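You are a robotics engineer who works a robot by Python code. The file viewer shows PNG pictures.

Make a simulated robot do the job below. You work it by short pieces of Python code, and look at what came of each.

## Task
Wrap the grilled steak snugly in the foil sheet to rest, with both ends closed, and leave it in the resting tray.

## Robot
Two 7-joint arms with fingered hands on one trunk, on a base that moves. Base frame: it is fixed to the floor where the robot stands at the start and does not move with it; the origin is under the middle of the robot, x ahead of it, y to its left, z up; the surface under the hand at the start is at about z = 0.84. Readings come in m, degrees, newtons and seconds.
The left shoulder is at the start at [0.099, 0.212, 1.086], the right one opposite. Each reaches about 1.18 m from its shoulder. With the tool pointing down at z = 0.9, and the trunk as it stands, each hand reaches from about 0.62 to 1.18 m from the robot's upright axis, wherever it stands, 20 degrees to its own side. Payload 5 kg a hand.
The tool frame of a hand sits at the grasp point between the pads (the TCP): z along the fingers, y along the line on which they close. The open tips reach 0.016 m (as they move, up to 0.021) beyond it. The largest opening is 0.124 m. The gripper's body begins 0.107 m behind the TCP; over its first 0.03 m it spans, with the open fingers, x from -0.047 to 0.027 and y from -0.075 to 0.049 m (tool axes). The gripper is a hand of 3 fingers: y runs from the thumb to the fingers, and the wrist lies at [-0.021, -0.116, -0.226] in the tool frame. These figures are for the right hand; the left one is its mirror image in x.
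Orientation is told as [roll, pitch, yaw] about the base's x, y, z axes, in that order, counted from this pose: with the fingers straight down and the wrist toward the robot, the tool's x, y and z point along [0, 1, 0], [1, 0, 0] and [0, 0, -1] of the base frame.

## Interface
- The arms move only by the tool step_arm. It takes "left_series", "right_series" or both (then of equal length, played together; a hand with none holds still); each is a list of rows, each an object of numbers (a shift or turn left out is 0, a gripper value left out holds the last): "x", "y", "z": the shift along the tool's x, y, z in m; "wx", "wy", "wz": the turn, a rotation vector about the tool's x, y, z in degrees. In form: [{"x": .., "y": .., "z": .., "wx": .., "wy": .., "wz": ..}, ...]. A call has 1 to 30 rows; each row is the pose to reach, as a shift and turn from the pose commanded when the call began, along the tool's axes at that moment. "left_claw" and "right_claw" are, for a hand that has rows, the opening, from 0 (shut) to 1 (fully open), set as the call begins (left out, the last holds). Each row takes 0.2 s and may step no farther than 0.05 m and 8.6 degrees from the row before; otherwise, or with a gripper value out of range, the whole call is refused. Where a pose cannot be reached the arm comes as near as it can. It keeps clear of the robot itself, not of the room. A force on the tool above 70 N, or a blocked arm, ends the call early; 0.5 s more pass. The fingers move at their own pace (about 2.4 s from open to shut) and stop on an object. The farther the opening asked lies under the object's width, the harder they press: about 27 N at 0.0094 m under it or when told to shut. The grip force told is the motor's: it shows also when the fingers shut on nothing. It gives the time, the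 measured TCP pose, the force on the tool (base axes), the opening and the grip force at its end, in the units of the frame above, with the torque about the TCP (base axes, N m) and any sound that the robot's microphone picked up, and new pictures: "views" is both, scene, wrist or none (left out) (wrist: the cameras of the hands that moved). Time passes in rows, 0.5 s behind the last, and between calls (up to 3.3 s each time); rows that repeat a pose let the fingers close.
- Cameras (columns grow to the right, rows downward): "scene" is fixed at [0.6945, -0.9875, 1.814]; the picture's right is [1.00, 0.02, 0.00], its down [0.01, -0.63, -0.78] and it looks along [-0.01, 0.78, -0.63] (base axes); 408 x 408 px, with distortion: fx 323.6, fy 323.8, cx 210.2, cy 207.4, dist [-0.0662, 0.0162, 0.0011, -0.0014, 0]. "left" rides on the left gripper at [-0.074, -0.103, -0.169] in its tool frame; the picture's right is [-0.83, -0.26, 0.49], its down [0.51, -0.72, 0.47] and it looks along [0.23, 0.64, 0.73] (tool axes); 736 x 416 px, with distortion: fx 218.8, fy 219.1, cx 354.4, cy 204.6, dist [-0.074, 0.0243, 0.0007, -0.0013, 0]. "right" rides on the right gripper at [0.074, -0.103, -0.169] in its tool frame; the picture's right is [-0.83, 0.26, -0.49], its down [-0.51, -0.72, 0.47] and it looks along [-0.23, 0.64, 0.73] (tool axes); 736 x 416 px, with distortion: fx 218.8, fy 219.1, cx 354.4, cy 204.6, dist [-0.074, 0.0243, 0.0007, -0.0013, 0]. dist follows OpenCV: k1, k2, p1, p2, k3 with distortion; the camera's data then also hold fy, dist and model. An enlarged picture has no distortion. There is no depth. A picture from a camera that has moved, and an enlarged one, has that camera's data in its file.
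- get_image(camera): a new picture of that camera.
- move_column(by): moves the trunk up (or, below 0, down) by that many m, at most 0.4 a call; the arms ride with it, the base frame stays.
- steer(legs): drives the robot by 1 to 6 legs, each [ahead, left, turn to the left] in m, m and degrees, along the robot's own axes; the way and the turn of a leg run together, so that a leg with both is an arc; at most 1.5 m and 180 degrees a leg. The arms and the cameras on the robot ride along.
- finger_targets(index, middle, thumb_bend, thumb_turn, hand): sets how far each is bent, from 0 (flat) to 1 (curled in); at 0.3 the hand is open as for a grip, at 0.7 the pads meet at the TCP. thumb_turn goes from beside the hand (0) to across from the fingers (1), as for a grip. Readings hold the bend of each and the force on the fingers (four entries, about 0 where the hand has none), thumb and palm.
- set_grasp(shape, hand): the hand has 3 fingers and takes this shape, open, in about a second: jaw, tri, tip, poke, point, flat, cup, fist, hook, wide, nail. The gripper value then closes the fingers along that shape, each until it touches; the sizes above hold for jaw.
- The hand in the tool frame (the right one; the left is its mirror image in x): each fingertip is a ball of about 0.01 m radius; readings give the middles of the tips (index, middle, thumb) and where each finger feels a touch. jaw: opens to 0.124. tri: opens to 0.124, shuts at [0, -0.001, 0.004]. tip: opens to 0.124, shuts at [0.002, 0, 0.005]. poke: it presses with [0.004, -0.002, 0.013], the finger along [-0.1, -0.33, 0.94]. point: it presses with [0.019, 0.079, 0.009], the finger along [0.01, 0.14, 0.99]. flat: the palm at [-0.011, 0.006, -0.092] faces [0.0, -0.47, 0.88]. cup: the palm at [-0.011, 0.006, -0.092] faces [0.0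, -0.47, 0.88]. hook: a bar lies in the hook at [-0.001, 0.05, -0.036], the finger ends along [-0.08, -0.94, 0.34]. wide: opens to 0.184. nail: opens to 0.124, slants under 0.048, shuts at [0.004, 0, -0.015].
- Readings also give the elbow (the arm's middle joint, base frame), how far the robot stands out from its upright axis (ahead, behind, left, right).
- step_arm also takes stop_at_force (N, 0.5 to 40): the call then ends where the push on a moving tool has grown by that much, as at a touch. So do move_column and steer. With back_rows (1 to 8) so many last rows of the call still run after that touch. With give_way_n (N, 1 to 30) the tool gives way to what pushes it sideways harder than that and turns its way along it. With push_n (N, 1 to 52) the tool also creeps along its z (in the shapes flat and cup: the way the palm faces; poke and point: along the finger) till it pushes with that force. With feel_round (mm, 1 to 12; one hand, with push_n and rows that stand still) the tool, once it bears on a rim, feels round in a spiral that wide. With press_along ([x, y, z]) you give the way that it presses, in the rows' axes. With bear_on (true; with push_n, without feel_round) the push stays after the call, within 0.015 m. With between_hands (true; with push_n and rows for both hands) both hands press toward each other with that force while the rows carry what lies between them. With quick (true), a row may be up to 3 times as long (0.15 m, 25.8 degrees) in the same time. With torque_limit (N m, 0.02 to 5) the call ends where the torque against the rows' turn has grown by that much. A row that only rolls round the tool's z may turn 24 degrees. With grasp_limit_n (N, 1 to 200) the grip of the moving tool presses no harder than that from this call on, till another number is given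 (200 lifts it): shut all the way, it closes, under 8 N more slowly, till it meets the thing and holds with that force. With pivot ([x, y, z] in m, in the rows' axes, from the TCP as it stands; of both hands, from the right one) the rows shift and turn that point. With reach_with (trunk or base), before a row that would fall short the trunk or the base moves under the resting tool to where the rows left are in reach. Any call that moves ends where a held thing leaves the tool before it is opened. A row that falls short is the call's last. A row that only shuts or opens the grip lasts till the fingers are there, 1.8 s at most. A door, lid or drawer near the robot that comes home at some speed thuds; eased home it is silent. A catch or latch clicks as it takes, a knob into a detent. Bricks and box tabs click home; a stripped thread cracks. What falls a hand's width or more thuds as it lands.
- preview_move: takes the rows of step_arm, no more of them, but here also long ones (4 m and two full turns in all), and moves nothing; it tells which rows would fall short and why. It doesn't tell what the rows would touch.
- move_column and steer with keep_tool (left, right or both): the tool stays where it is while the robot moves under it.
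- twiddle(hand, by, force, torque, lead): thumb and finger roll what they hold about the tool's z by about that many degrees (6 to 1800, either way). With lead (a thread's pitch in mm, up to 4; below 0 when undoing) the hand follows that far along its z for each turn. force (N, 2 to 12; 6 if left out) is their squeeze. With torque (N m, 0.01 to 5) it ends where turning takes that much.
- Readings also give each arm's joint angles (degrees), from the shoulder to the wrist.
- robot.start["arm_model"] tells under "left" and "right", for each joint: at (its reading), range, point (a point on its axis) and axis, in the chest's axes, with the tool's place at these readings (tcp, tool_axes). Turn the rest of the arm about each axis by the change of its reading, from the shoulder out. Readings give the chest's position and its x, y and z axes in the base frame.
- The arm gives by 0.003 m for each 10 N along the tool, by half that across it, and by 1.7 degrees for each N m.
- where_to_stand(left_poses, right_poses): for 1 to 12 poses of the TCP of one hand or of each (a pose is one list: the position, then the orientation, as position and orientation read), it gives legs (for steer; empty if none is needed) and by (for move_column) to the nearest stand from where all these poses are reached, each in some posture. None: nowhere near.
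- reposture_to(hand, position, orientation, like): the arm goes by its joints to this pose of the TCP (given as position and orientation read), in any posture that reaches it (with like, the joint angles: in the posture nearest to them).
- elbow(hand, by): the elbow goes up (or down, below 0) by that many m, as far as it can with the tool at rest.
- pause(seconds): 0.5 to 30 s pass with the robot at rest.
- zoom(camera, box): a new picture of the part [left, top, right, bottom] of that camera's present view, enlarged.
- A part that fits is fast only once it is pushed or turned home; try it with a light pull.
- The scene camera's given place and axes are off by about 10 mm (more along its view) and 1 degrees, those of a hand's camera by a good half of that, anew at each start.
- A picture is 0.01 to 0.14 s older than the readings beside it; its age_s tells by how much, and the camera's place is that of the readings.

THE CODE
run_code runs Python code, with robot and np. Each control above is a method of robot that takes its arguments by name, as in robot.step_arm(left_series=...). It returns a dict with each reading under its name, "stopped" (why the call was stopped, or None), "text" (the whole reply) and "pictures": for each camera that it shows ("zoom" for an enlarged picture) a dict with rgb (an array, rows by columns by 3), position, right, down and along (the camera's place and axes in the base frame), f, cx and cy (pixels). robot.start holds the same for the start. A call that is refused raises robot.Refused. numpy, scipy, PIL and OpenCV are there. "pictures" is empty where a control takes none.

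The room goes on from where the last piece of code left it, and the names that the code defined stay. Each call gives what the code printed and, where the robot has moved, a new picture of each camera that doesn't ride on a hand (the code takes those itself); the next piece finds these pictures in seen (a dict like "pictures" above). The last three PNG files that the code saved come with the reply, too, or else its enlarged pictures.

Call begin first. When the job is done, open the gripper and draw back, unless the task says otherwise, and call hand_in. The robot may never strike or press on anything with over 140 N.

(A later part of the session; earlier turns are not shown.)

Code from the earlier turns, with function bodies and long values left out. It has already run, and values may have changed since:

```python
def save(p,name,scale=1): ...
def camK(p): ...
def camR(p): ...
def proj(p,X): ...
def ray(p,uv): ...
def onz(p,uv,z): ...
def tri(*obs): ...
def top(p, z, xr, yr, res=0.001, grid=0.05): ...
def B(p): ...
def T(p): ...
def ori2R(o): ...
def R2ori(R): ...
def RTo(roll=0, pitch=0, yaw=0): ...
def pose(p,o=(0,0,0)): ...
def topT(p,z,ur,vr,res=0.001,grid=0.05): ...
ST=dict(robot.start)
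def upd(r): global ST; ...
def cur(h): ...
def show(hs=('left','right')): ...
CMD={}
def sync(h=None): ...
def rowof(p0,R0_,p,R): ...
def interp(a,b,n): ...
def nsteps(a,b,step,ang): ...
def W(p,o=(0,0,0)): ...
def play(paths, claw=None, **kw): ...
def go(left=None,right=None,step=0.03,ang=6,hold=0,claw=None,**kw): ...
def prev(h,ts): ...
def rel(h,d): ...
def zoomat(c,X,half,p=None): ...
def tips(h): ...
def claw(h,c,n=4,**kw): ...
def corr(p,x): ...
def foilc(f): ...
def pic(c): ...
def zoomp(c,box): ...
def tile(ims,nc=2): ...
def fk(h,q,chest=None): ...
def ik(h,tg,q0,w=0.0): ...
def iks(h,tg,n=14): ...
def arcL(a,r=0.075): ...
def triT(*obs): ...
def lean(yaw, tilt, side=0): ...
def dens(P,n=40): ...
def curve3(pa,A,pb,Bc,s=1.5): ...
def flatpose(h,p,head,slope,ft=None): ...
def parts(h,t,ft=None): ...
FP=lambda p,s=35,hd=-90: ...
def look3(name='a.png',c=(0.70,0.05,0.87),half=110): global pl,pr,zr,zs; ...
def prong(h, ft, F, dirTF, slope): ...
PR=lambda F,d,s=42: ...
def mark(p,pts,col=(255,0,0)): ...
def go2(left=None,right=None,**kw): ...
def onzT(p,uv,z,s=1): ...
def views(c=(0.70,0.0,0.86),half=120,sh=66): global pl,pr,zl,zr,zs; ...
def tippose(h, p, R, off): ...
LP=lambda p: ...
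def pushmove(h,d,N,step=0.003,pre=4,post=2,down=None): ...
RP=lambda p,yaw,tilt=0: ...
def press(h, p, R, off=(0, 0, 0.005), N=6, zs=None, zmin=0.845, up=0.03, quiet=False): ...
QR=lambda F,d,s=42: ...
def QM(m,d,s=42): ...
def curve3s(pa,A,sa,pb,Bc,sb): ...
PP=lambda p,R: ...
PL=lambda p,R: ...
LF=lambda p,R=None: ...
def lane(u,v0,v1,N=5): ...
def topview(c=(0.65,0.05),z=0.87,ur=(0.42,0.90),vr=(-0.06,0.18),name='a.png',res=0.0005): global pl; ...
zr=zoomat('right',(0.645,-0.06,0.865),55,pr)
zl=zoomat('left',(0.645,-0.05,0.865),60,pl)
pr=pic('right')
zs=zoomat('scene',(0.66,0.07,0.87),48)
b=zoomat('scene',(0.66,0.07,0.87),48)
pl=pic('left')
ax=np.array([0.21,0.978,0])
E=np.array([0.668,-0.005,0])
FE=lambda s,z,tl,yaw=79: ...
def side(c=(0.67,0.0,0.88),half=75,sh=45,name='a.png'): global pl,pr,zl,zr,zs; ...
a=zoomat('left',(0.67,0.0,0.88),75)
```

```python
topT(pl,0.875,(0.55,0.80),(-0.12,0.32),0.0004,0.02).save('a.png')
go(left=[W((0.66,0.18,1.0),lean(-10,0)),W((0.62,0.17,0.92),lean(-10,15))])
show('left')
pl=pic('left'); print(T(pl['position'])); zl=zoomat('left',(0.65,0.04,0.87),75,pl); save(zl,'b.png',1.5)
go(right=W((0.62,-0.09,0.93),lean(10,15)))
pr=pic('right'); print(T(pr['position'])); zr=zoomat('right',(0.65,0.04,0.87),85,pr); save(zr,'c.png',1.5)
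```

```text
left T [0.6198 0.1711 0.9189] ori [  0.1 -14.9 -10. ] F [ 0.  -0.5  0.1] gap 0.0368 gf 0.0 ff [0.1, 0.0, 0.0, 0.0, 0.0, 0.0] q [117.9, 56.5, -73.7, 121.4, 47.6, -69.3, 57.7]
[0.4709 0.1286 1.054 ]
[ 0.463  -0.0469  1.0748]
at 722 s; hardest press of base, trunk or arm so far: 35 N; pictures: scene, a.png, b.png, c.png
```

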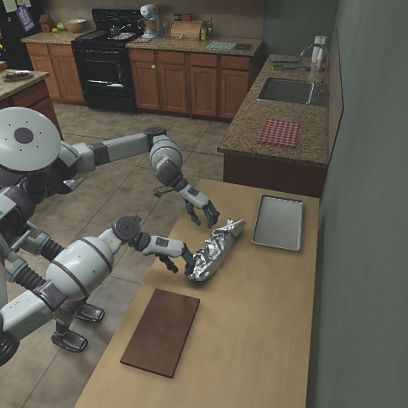

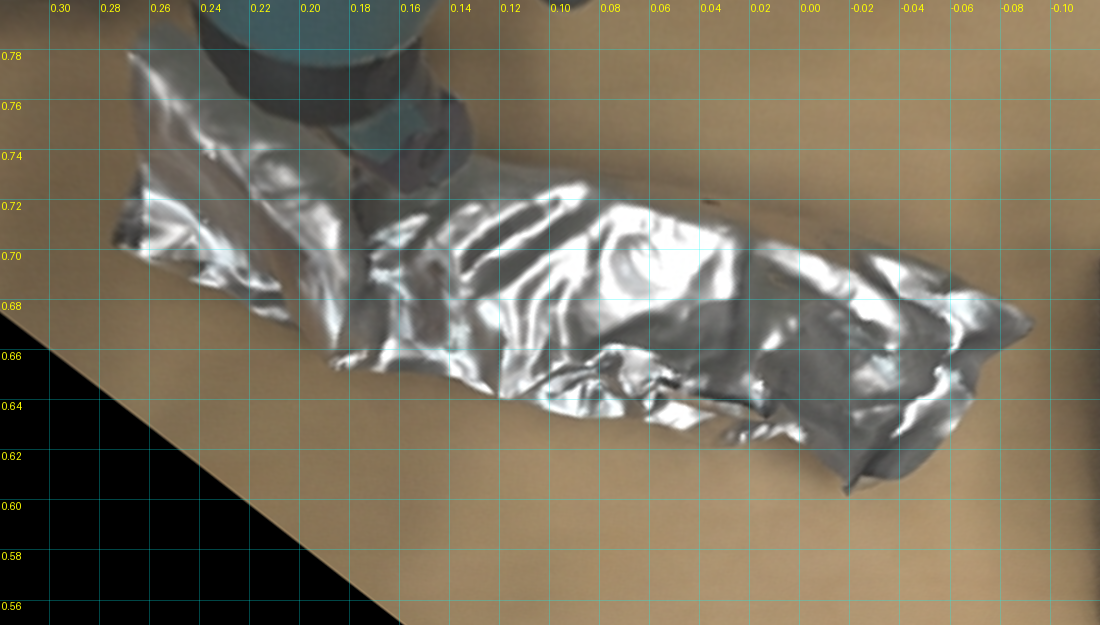

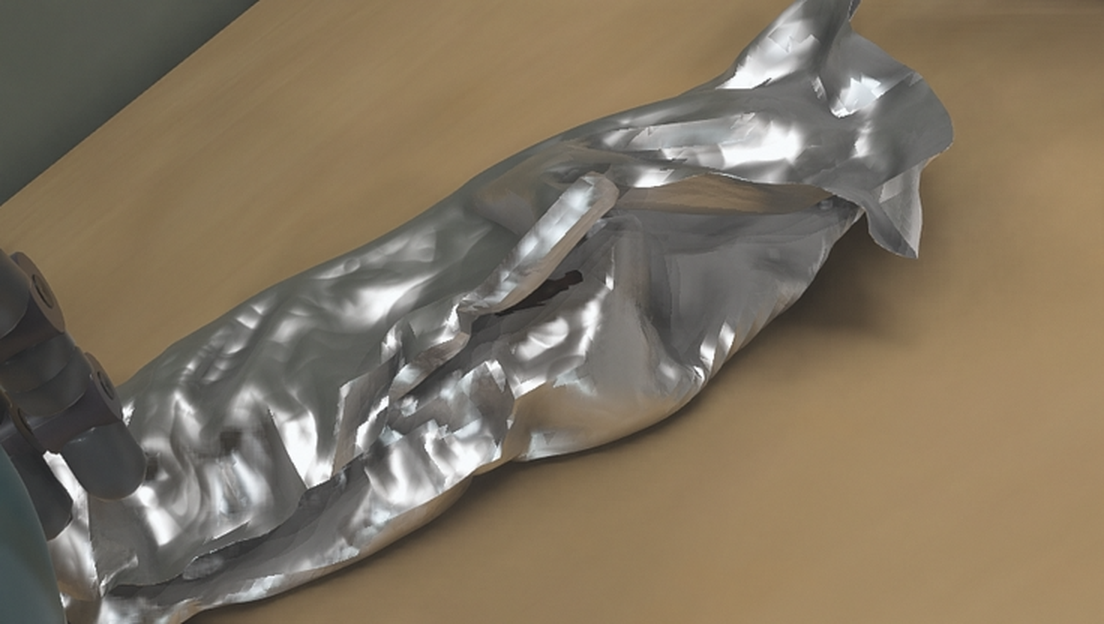

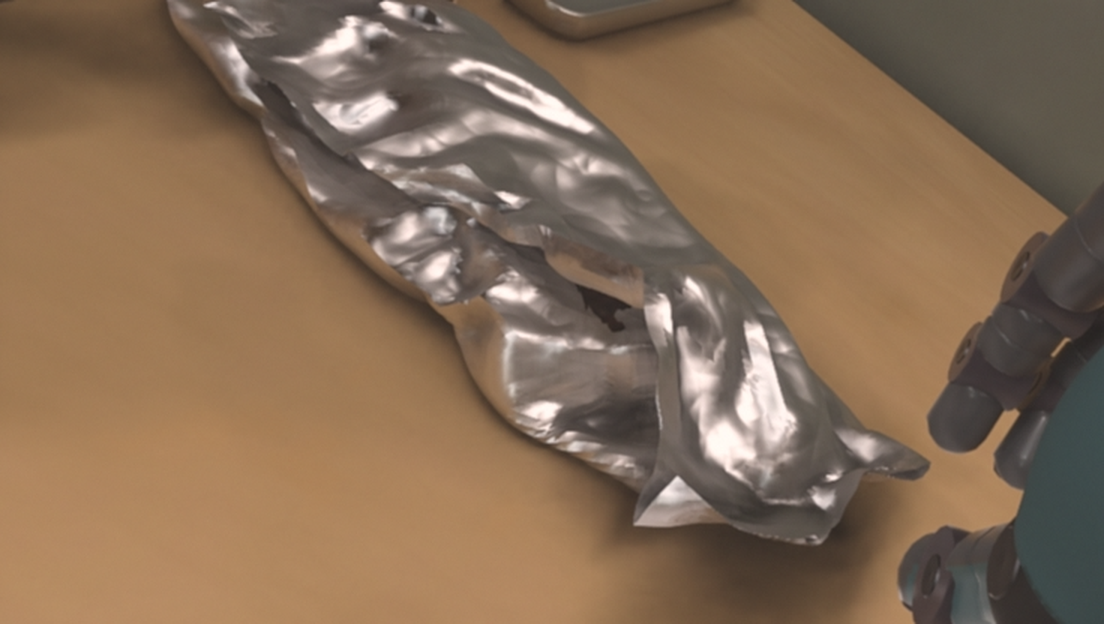

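```python
go(right=W((0.62,-0.15,0.95),lean(15,10)))
Rg=lean(-12,0)
def squeeze(u,v,z=0.863,N=8,R=None,op=1.0,h='left',zup=0.925):
    R=Rg if R is None else R
    go2(**{h:W((u,v,zup),R)},claw=op,hold=2)
    go2(**{h:W((u,v,z),R)},step=0.006,stop_at_force=4)
    dz=z-cur(h)[0][2]
    if abs(dz)>0.002 and not ST['stopped']: go(**{h:rel(h,(0,0,dz))})
    claw(h,0.0,7,grasp_limit_n=N)
    print('gap',ST[h+'_finger_gap'],np.round(tips(h),3).tolist(),np.round(T(ST[h+'_wrist_force']),1))
    claw(h,op,3)
    go2(**{h:W((u,v,zup),R)},step=0.012)
go(left=W((0.66,0.10,0.96),Rg),claw=1.0)
squeeze(0.672,0.022)
go(left=[W((0.66,0.12,0.96),Rg),W((0.62,0.17,0.93),lean(-10,15))],claw=0.3)
side(c=(0.66,0.04,0.87),half=80,sh=48)
```

```text
gap 0.0776 [[0.716, 0.006, 0.857], [0.728, 0.028, 0.858], [0.624, 0.034, 0.86]] [-0.9  0.4  0.3]
at 742 s; hardest press of base, trunk or arm so far: 35 N; pictures: scene, a.png
```

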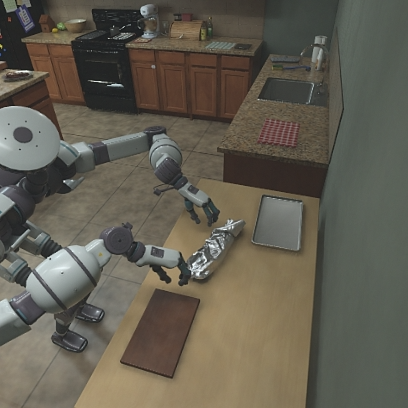

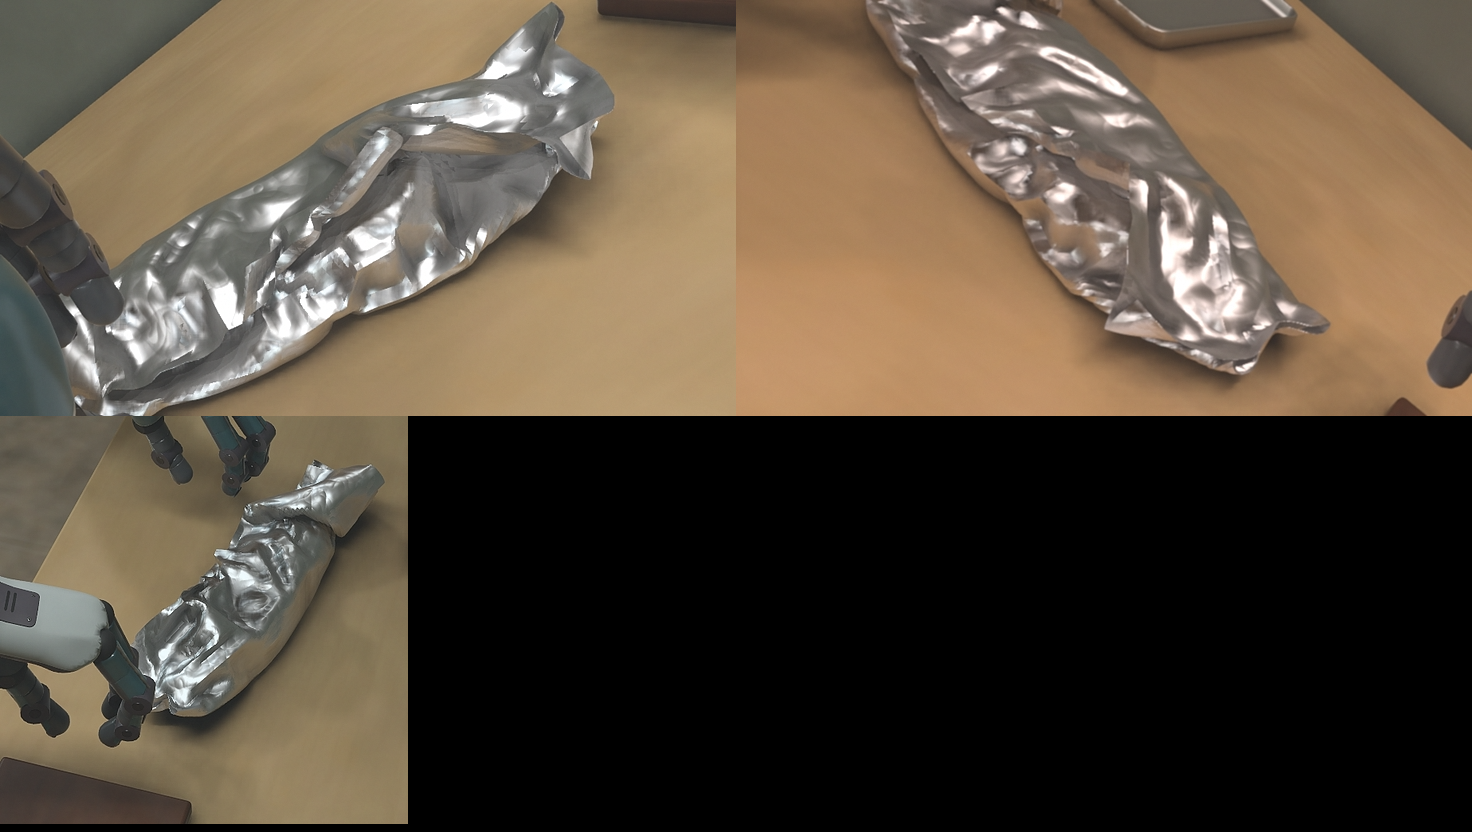

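```python
claw('left',0.6,3); ftL=np.array(ST['left_fingertips']); OFL=ftL[:2].mean(0)
Rl=lean(-12,-8); nn=np.array([-0.978,0.21,0])
def lane2(p0,L,N=4,z0=0.905,z1=0.892,zmin=0.868,press_=True):
    p0=np.array([p0[0],p0[1],0]); P=lambda s,z: LF(p0+nn*s+[0,0,z])
    go2(left=[P(0,0.94),P(0,z0)],step=0.02,hold=1)
    dz=CMD['left'][0][2]-cur('left')[0][2]; 
    go2(left=[P(L/2,(z0+z1)/2),P(L,z1)],step=0.005,stop_at_force=4)
    if press_:
        r=go2(left=P(L,zmin),step=0.003,stop_at_force=N)
    print(round(dz,4),np.round(tips('left')[:2],3).tolist(),ST['left_finger forces'])
    go2(left=rel('left',(0,0,0.045)),step=0.012)
lane2((0.70,0.058),0.05,z0=0.898,z1=0.89,zmin=0.872)
lane2((0.69,0.012),0.052,z0=0.905,z1=0.892,zmin=0.872)
go(left=[W((0.66,0.12,0.96),Rg),W((0.62,0.17,0.93),lean(-10,15))],claw=0.3)
side(c=(0.66,0.04,0.87),half=80,sh=48)
```

```text
stopped: stopped in row 4 (left hand): the force on the tool changed by as much as was asked; the commanded pose now lies on the row's line, as far along as the tool got
0.0018 [[0.649, 0.059, 0.885], [0.653, 0.082, 0.885]] [0.7, 0.0, 0.0, 0.0, 0.0, 0.1]
stopped: stopped in row 5 (left hand): the force on the tool changed by as much as was asked; the commanded pose now lies on the row's line, as far along as the tool got
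0.0044 [[0.639, 0.009, 0.884], [0.643, 0.033, 0.884]] [0.0, 0.3, 0.0, 0.0, 0.0, 0.0]
at 762 s; hardest press of base, trunk or arm so far: 35 N; pictures: scene, a.png
```

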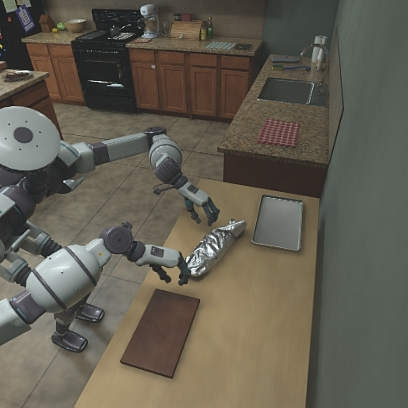

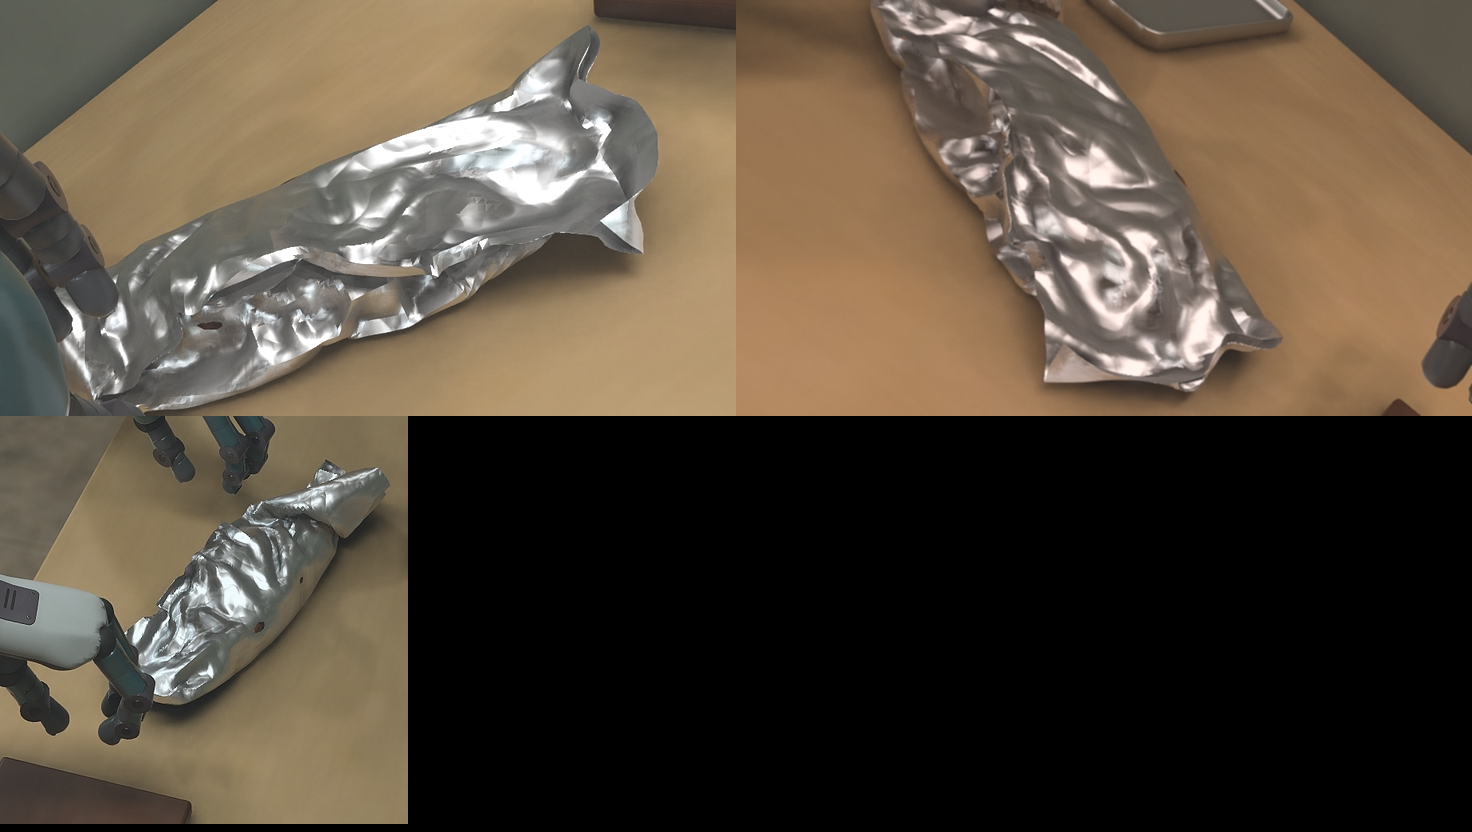

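```python
topview((0.67,0.04),0.865,(0.56,0.80),(-0.12,0.30),'b.png',0.0004)
claw('left',0.22,3)
Rg=lean(-14,0)
go(left=W((0.655,-0.036,0.94),Rg),right=W((0.62,-0.26,0.97),lean(40,0)))
press('left',(0.652,-0.036),Rg,N=6,zs=0.90,up=0)
side(c=(0.66,0.0,0.87),half=80,sh=48)
```

```text
stopped: stopped in row 14 (left hand): the force on the tool changed by as much as was asked; the commanded pose now lies on the row's line, as far along as the tool got
left pressed [[0.671, -0.048, 0.851], [0.677, -0.025, 0.854], [0.627, -0.029, 0.853]] [0.  0.  9.2] [0.5, 0.0, 0.1, 0.1, 2.9, 0.1]
at 774 s; hardest press of base, trunk or arm so far: 35 N; pictures: scene, b.png, a.png
```

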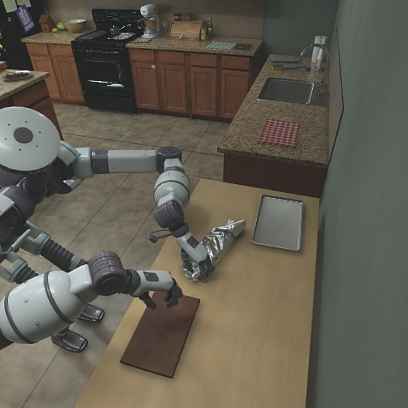

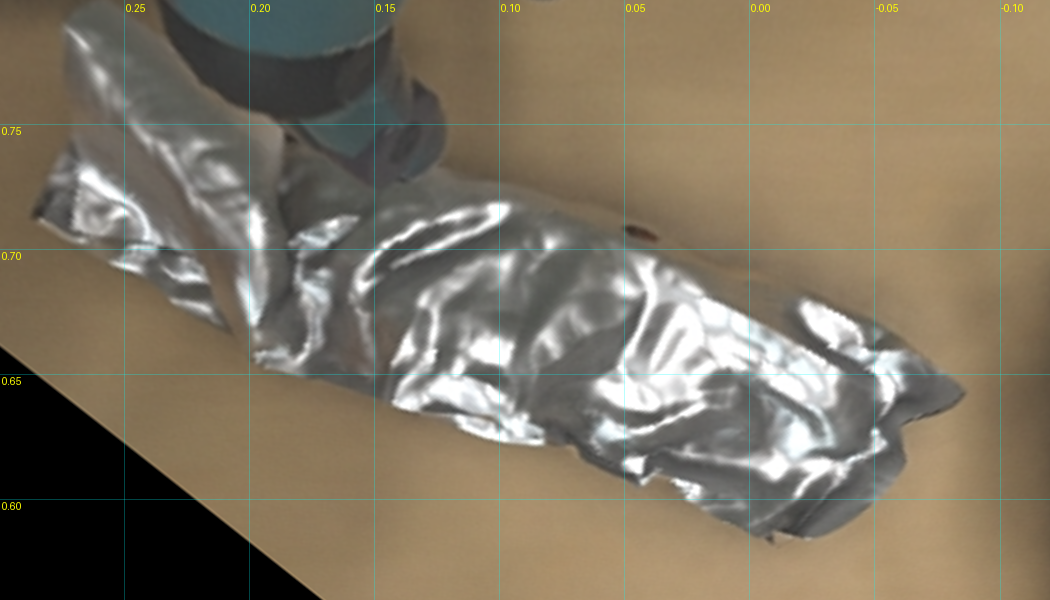

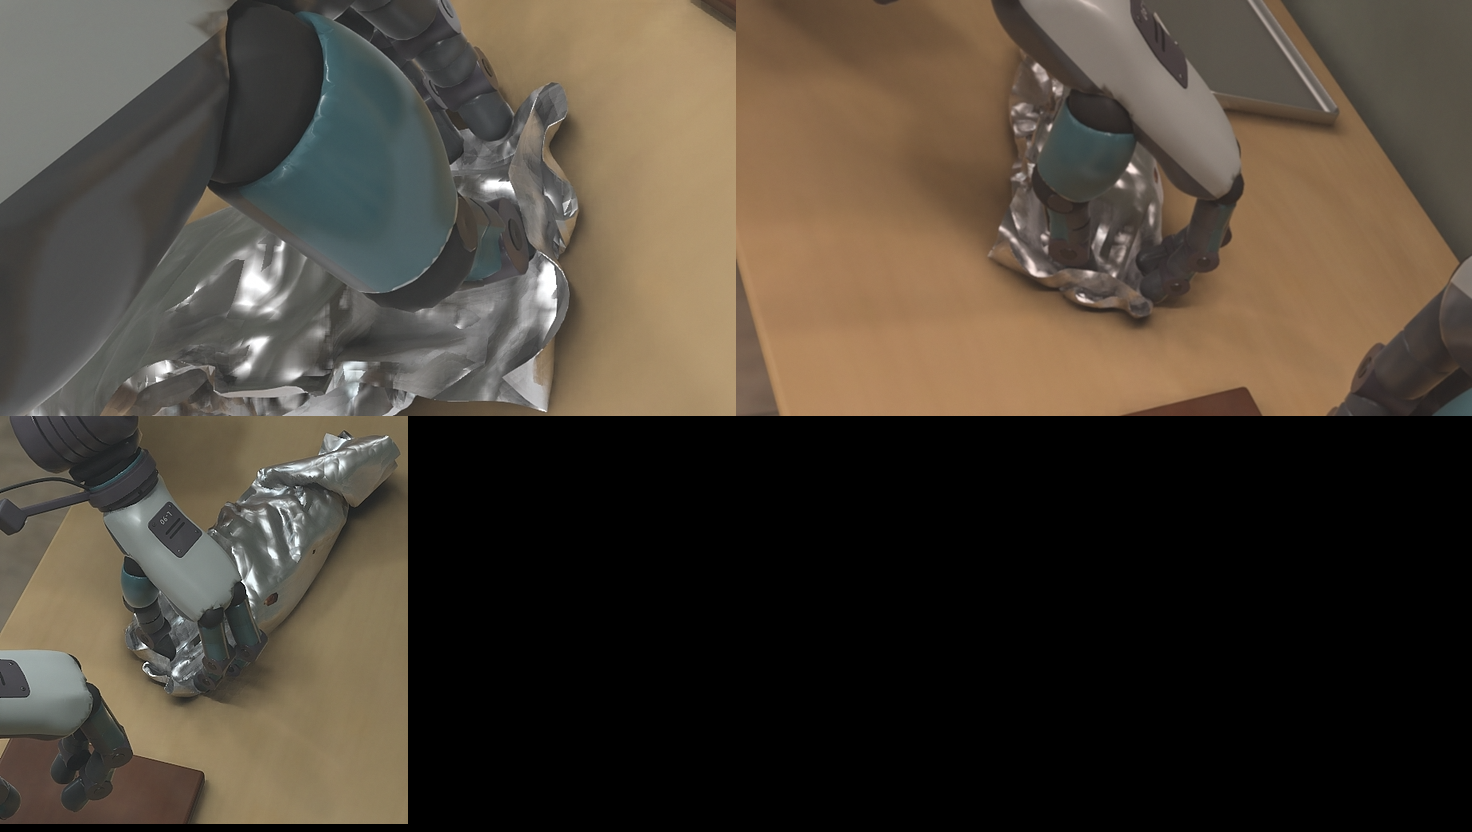

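```python
go2(left=rel('left',(0,0,0.045)),step=0.012)
Rg=lean(-19,0)
press('left',(0.634,-0.018),Rg,N=6,zs=0.90,up=0.05)
go(left=[W((0.66,0.12,0.96),Rg),W((0.62,0.17,0.93),lean(-10,15))],right=[W((0.66,-0.15,0.95),lean(55,15))]*2)
side(c=(0.64,0.0,0.87),half=70,sh=48)
```

```text
stopped: stopped in row 13 (left hand): the force on the tool changed by as much as was asked; the commanded pose now lies on the row's line, as far along as the tool got
left pressed [[0.65, -0.03, 0.852], [0.66, -0.007, 0.851], [0.616, -0.009, 0.854]] [ 0.4 -0.4  6.5] [0.0, 0.0, 0.0, 0.1, 1.8, 0.1]
stopped: stopped in row 4 (left hand): the held thing left the tool; the commanded pose is now the measured one
at 786 s; hardest press of base, trunk or arm so far: 35 N; pictures: scene, a.png
```

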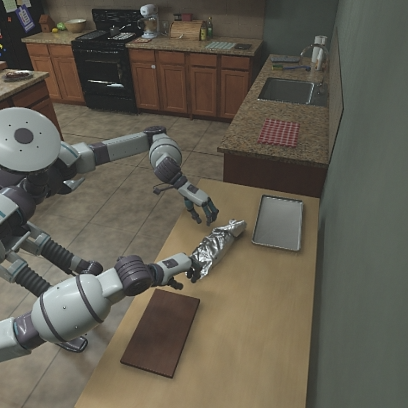

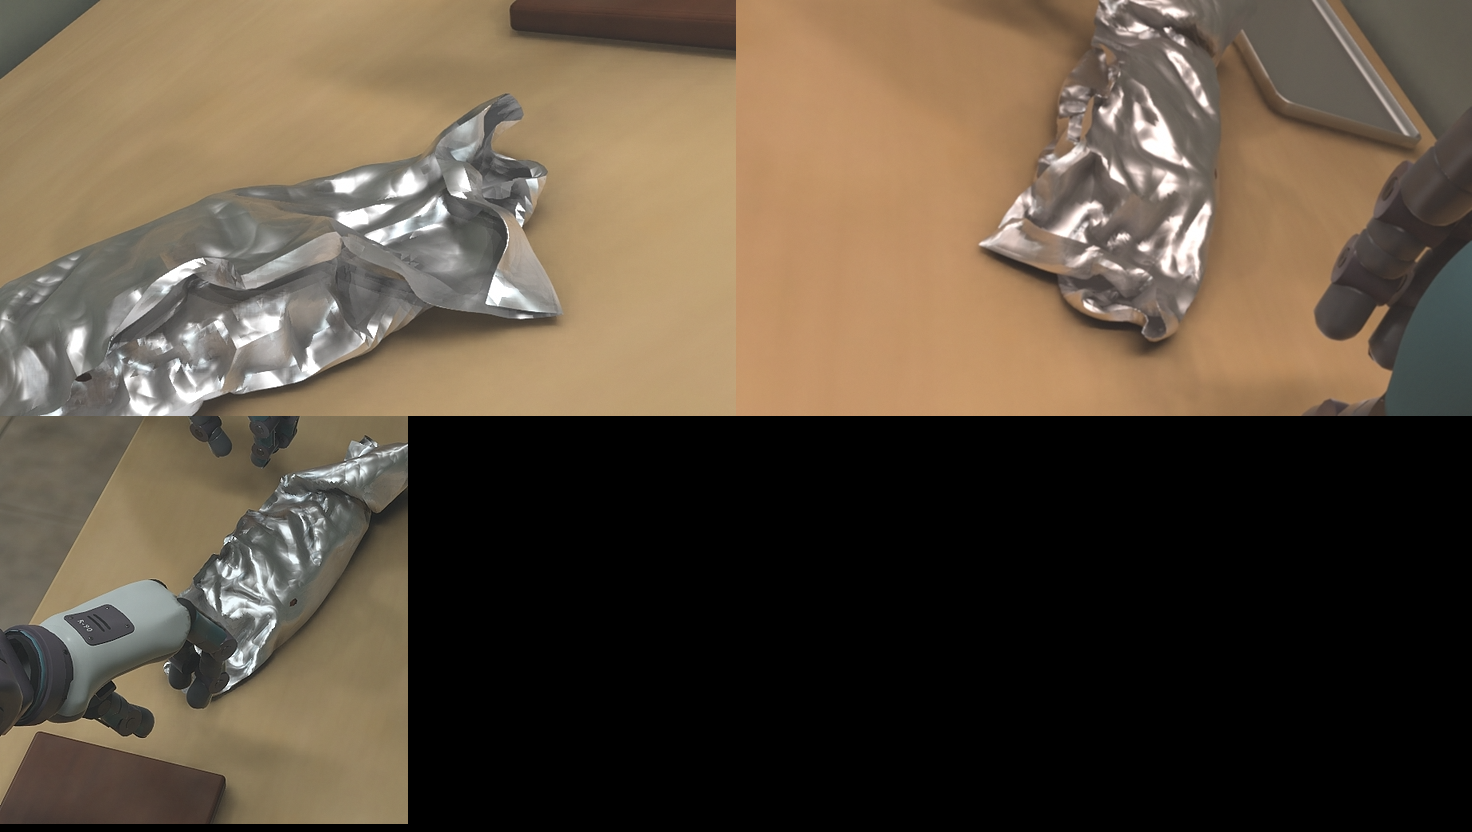

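```python
zlA=zl
go(right=W((0.66,-0.13,0.915),lean(60,25)),left=W((0.70,0.06,0.98),lean(-25,-15)))
pl=pic('left'); pr=pic('right')
zl=zoomat('left',(0.63,-0.03,0.86),55,pl); zr=zoomat('right',(0.63,-0.03,0.86),50,pr)
save(zl,'a.png',1.5); save(zr,'b.png',1.5); topT(pl,0.855,(0.56,0.74),(-0.10,0.12),0.00025,0.02).save('c.png')
print(parts('right',CMD['right']))
```

```text
{'i': array([ 0.664, -0.106,  0.92 ]), 'm': array([ 0.685, -0.118,  0.919]), 'th': array([ 0.65 , -0.147,  0.902]), 'wrist': array([ 0.578, -0.314,  1.071]), 'cam': array([ 0.514, -0.236,  1.025])}
at 788 s; hardest press of base, trunk or arm so far: 35 N; pictures: scene, a.png, b.png, c.png
```

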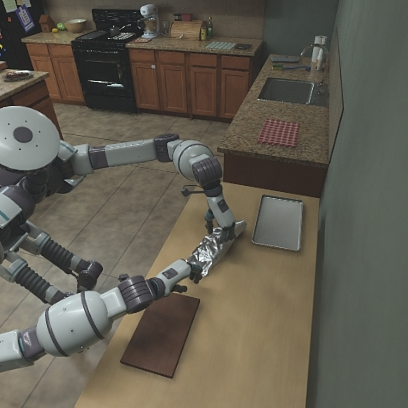

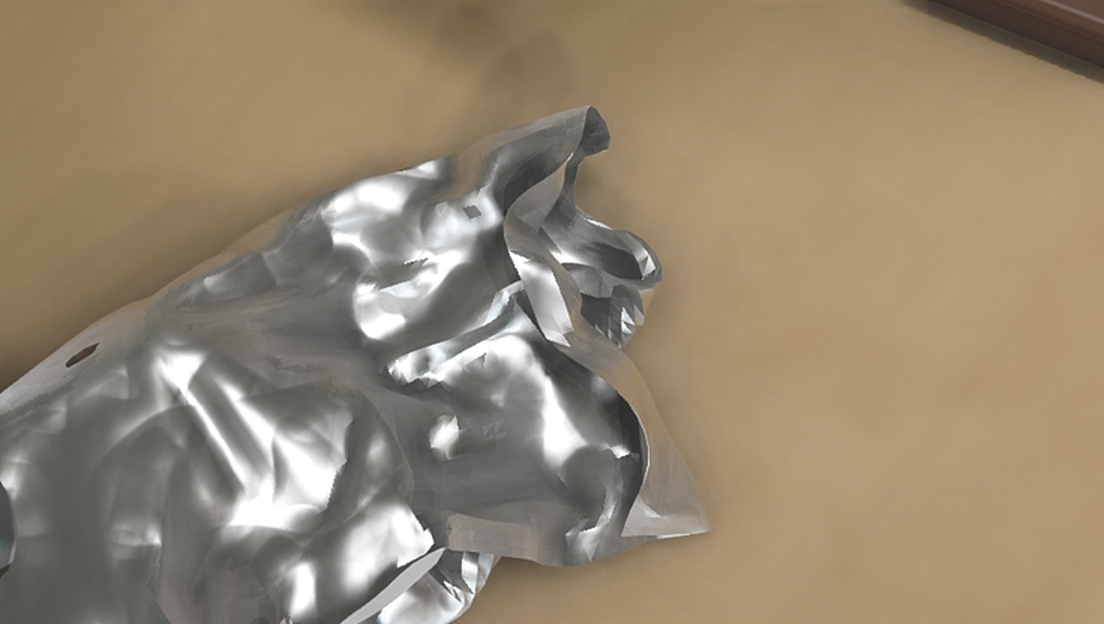

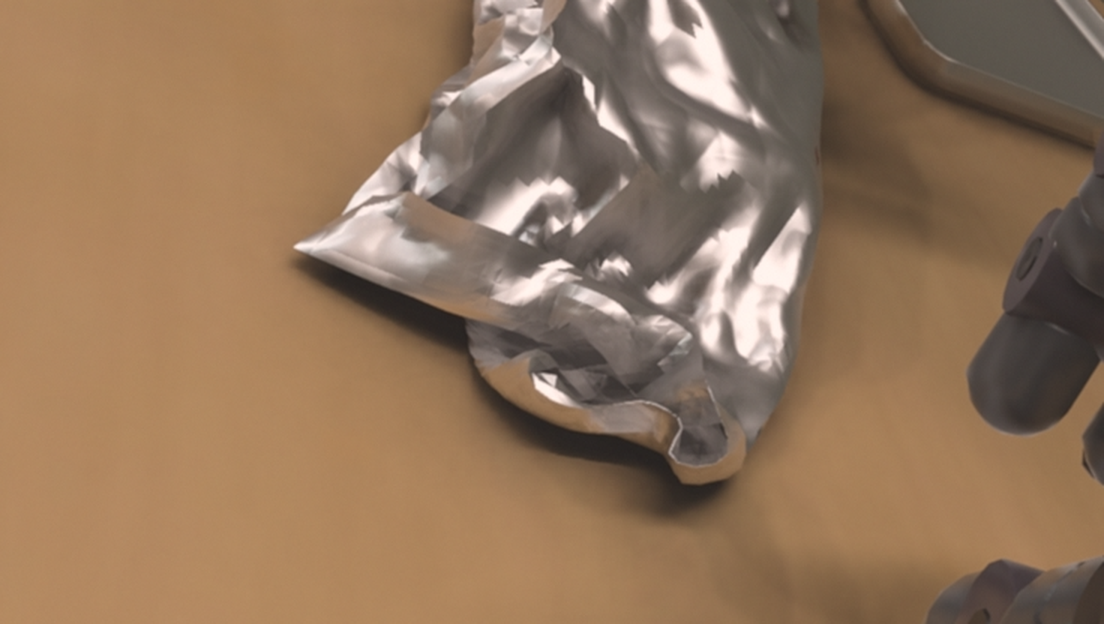

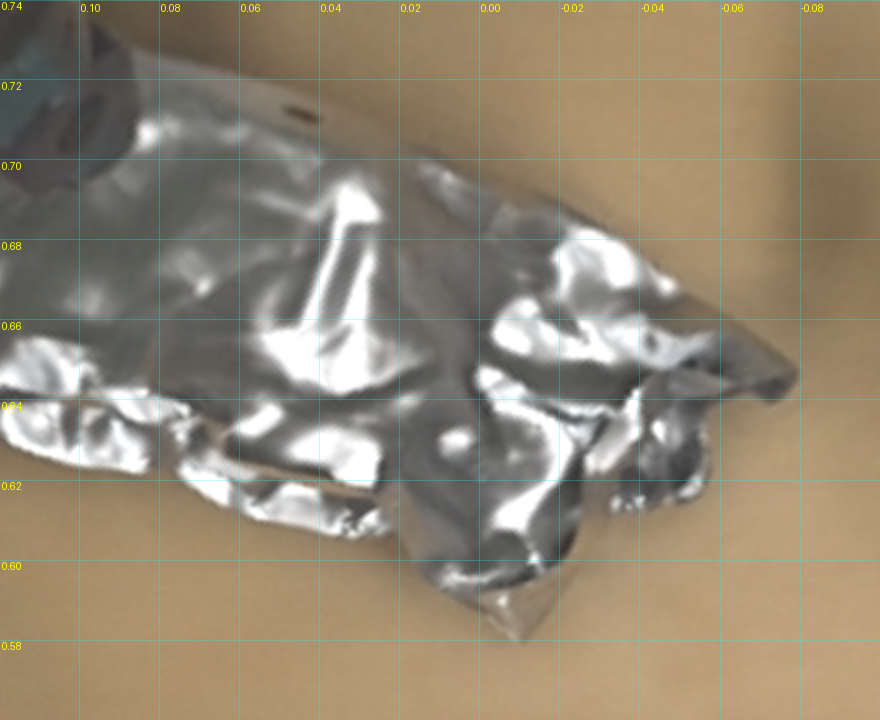

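```python
go(left=[W((0.62,0.18,0.98),lean(-15,0)),W((0.57,0.16,0.93),lean(-15,8))])
ax=np.array([0.33,0.944,0]); Rr=lean(71,0)
c0=np.array([0.6345,-0.0455,0])
go(right=[W(c0+[0,0,0.93],Rr),W(c0+[0,0,0.895],Rr)],claw=0.44,hold=2)
go2(right=W(c0+[0,0,0.85],Rr),step=0.003,stop_at_force=3)
print(np.round(tips('right'),3).tolist())
go(right=rel('right',(0,0,0.001)))
a=zoomat('left',(0.635,-0.03,0.86),55)
for c in (0.33,0.22,0.11):
    t=rel('right',ax*0.0068)
    play({'right':interp(CMD['right'],t,2)+[t]},claw=c,grasp_limit_n=10)
claw('right',0.0,4)
show('right'); print(np.round(tips('right'),3).tolist())
b=zoomat('left',(0.635,-0.03,0.86),55); c=zoomat('right',(0.635,-0.03,0.86),70)
tile([a,b,c]).save('a.png')
```

```text
[[0.639, -0.008, 0.852], [0.662, -0.016, 0.853], [0.622, -0.082, 0.852]]
right T [ 0.6402 -0.0268  0.8565] ori [-0.2 -0.6 71. ] F [-0.2  0.1 -0.7] gap 0.0053 gf 9.9 ff [0.0, 0.0, 0.1, 0.0, 0.0, 0.1] q [124.4, 40.1, -84.4, 95.1, 99.1, -57.8, -18.2]
[[0.636, -0.014, 0.853], [0.658, -0.023, 0.853], [0.638, -0.035, 0.854]]
at 803 s; hardest press of base, trunk or arm so far: 35 N; pictures: scene, a.png
```

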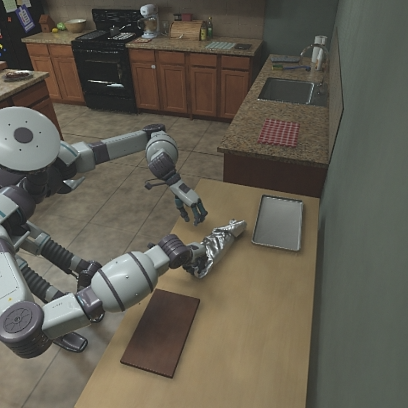

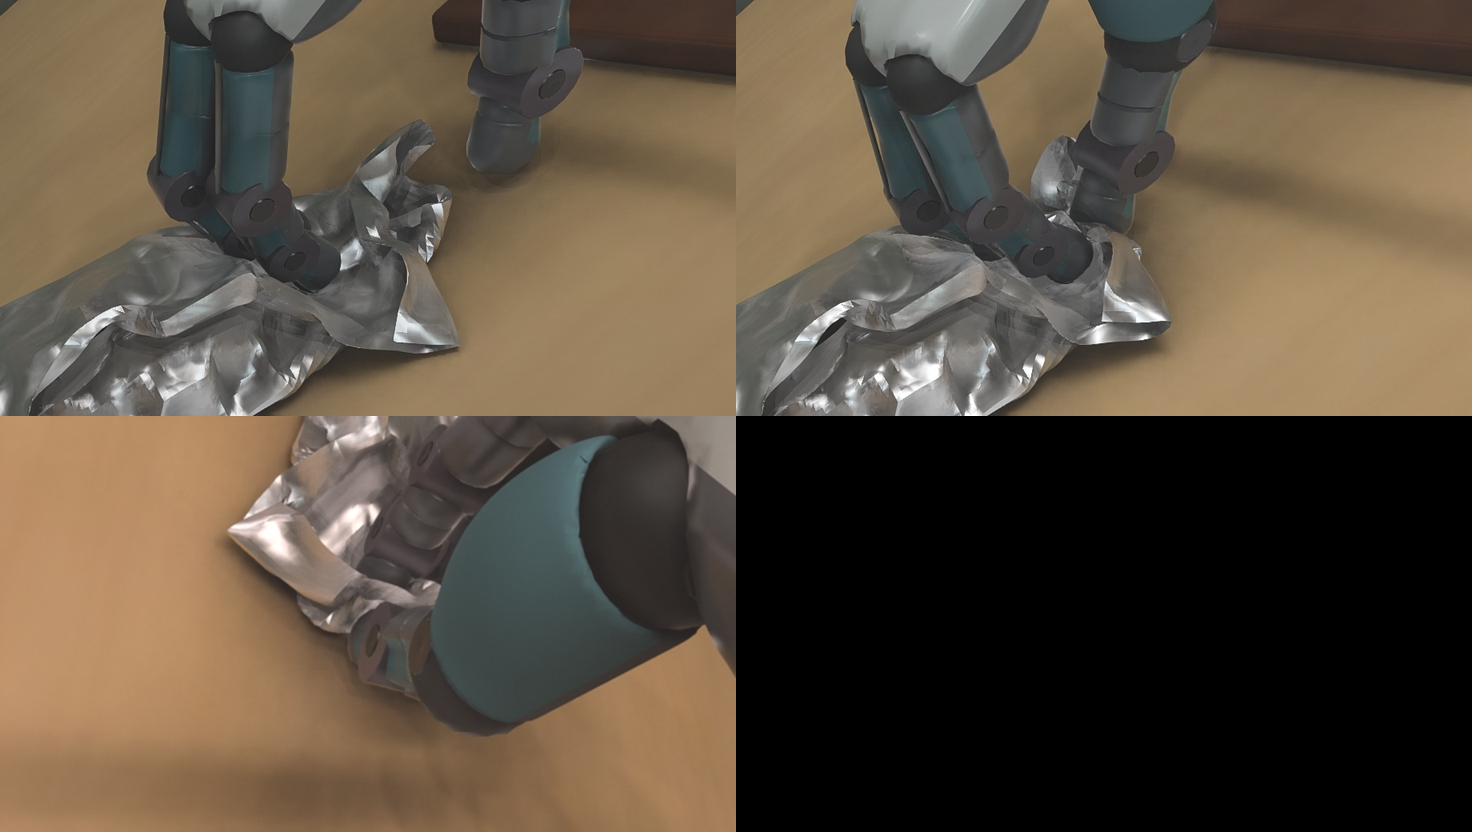

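```python
import inspect
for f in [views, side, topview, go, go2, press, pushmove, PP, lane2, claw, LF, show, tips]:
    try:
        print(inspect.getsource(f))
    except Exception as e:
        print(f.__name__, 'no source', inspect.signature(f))
show('right'); show('left')
views((0.66,0.03,0.86),0.1,0.2)
```

```text
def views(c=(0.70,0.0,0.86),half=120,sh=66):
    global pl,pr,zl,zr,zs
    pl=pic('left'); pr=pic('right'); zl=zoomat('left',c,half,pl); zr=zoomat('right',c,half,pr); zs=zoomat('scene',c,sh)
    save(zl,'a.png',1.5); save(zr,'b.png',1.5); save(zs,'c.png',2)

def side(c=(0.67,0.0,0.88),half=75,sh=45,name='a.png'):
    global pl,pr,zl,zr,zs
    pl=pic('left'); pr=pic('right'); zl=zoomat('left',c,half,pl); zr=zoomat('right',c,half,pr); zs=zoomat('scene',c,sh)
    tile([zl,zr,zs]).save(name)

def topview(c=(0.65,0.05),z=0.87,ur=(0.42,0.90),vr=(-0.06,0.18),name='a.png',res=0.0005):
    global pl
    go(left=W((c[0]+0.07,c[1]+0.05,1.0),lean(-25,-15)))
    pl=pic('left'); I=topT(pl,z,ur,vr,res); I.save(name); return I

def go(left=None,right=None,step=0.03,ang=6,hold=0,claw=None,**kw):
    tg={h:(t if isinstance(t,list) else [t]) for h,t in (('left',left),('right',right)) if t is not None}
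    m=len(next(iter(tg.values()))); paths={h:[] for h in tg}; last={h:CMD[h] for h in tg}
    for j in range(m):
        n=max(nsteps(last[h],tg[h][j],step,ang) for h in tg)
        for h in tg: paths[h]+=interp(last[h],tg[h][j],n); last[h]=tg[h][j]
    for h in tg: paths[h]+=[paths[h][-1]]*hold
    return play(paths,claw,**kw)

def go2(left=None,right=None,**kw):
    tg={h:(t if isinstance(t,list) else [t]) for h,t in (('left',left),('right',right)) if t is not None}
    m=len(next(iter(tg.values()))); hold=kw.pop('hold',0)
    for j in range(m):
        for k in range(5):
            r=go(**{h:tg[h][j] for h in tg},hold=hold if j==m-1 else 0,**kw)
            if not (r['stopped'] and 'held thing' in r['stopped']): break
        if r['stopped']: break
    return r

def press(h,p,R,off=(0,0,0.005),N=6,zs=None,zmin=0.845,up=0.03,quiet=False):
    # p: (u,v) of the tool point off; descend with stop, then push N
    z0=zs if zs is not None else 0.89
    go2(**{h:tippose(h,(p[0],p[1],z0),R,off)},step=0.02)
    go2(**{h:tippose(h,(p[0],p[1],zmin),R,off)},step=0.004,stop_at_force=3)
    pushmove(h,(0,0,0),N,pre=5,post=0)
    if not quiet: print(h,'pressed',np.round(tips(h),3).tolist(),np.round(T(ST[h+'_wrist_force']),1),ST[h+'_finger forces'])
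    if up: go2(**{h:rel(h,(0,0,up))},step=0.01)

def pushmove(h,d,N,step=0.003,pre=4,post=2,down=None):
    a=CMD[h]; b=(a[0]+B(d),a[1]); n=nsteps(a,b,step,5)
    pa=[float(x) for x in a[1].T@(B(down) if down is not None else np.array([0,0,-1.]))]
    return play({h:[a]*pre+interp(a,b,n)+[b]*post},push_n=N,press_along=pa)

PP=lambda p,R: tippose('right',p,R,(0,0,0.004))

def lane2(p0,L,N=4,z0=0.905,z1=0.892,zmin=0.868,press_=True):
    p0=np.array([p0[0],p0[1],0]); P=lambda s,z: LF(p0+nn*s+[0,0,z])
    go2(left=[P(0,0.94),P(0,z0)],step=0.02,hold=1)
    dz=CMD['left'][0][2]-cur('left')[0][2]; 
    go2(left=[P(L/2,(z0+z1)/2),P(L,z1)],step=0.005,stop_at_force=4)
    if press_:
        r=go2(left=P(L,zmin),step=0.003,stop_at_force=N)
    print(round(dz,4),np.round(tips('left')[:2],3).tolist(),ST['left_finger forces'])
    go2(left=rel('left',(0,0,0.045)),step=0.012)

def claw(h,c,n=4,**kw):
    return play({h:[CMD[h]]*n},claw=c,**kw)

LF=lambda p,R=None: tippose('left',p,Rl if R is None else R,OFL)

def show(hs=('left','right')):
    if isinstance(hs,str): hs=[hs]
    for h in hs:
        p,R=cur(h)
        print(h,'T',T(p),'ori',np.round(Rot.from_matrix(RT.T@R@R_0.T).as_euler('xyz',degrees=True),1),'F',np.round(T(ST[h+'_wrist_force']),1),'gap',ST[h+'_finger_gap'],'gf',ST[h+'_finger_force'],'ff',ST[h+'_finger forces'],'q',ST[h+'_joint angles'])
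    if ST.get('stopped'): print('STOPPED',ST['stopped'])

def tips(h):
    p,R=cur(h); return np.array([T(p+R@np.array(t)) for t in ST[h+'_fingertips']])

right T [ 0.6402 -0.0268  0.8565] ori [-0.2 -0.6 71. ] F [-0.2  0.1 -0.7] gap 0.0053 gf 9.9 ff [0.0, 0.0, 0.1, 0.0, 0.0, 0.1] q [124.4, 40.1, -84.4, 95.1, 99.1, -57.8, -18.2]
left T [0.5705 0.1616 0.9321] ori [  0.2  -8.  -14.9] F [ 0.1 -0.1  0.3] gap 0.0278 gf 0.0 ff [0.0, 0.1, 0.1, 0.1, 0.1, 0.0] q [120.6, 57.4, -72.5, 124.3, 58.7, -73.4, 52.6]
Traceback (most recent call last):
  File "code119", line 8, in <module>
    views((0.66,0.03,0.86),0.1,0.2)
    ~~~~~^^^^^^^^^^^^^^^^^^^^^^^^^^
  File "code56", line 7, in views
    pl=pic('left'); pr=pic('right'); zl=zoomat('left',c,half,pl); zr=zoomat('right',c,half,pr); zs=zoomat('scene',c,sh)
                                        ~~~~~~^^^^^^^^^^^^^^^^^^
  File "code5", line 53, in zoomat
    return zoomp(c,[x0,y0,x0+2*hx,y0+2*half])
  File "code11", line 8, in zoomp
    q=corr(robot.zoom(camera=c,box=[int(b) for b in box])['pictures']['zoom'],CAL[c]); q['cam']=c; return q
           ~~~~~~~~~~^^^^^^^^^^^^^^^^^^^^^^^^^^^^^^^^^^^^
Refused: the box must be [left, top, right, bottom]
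at 803 s; hardest press of base, trunk or arm so far: 35 N; pictures: none, as the robot has not moved
```

```python
views((0.66,0.03,0.86),120,66)
print(tips('right'))
```

```text
[[ 0.6363 -0.014   0.8531]
 [ 0.6577 -0.023   0.853 ]
 [ 0.6384 -0.0345  0.8543]]
at 803 s; hardest press of base, trunk or arm so far: 35 N; pictures: a.png, b.png, c.png
```

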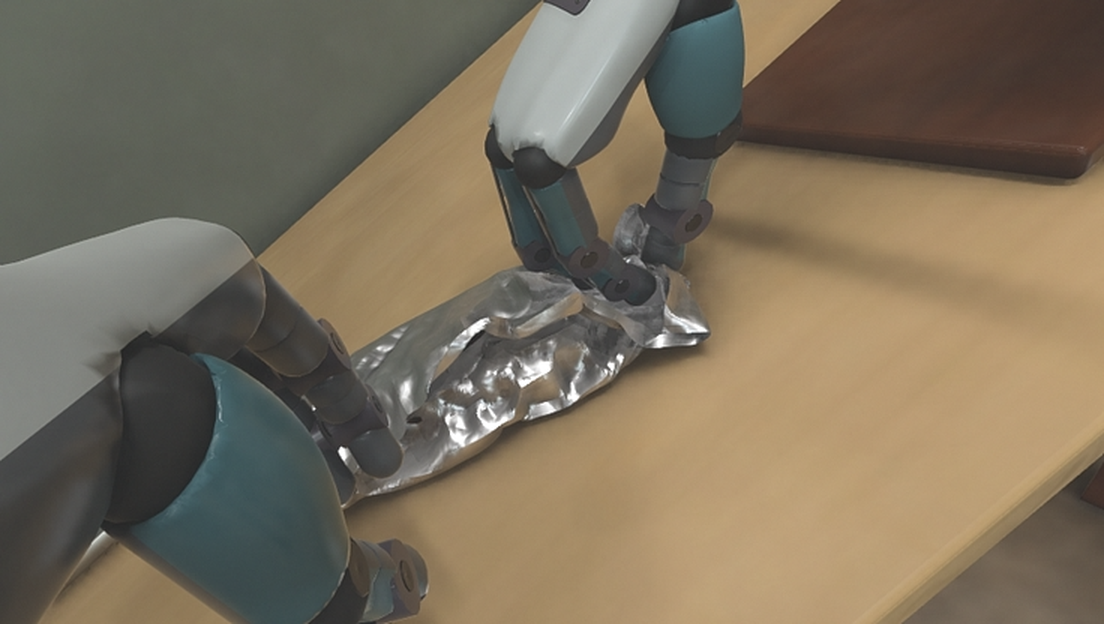

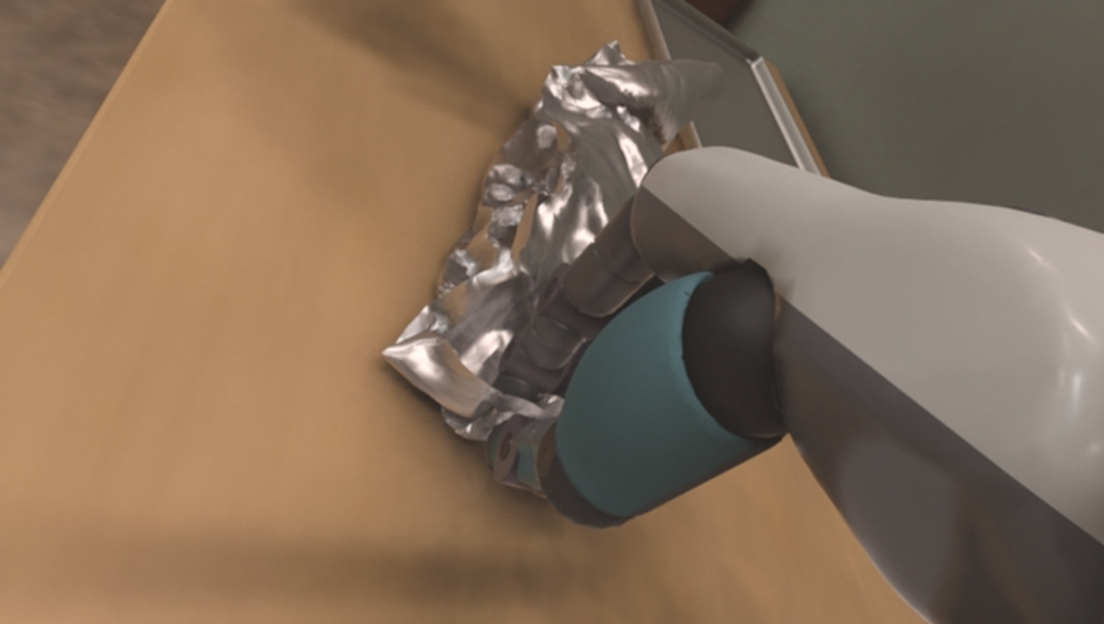

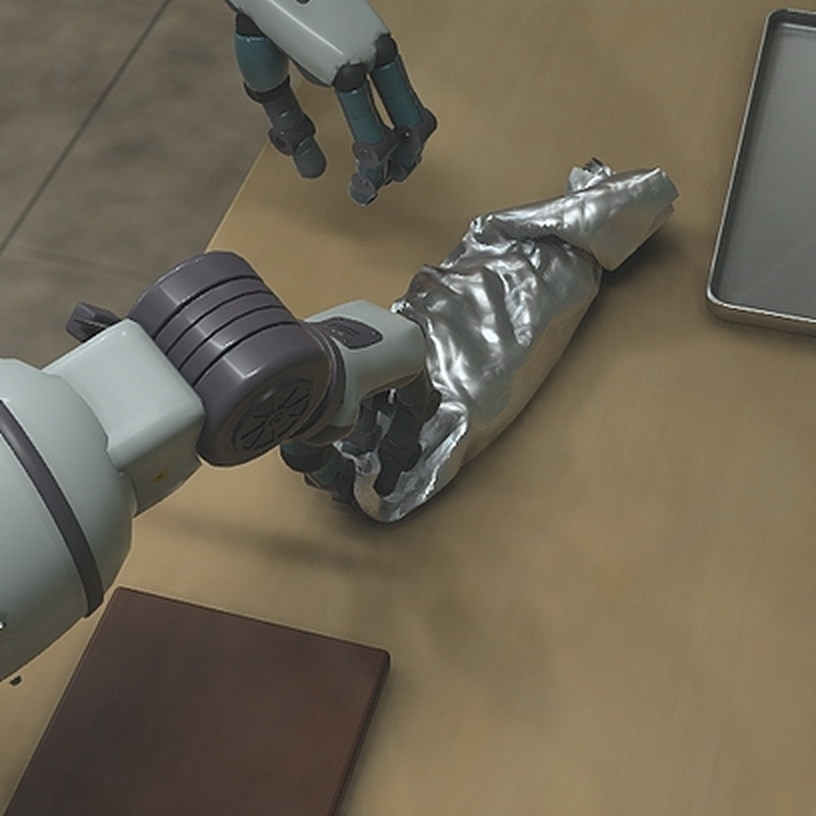

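```python
claw('right',0.14,n=5)
print(tips('right'))
go2(right=rel('right',(0,0,0.07)),step=0.008)
show('right')
views((0.645,-0.01,0.86),90,40)
```

```text
[[ 0.6371 -0.0068  0.8514]
 [ 0.6607 -0.015   0.8518]
 [ 0.6335 -0.0457  0.8518]]
right T [ 0.6406 -0.0265  0.928 ] ori [-0.2 -0.6 71. ] F [-0.8  0.2 -0.1] gap 0.0164 gf 0.2 ff [0.1, 0.0, 0.0, 0.0, 0.0, 0.1] q [129.2, 39.6, -82.8, 94.2, 102.6, -62.1, -17.2]
at 807 s; hardest press of base, trunk or arm so far: 35 N; pictures: scene, a.png, b.png, c.png
```

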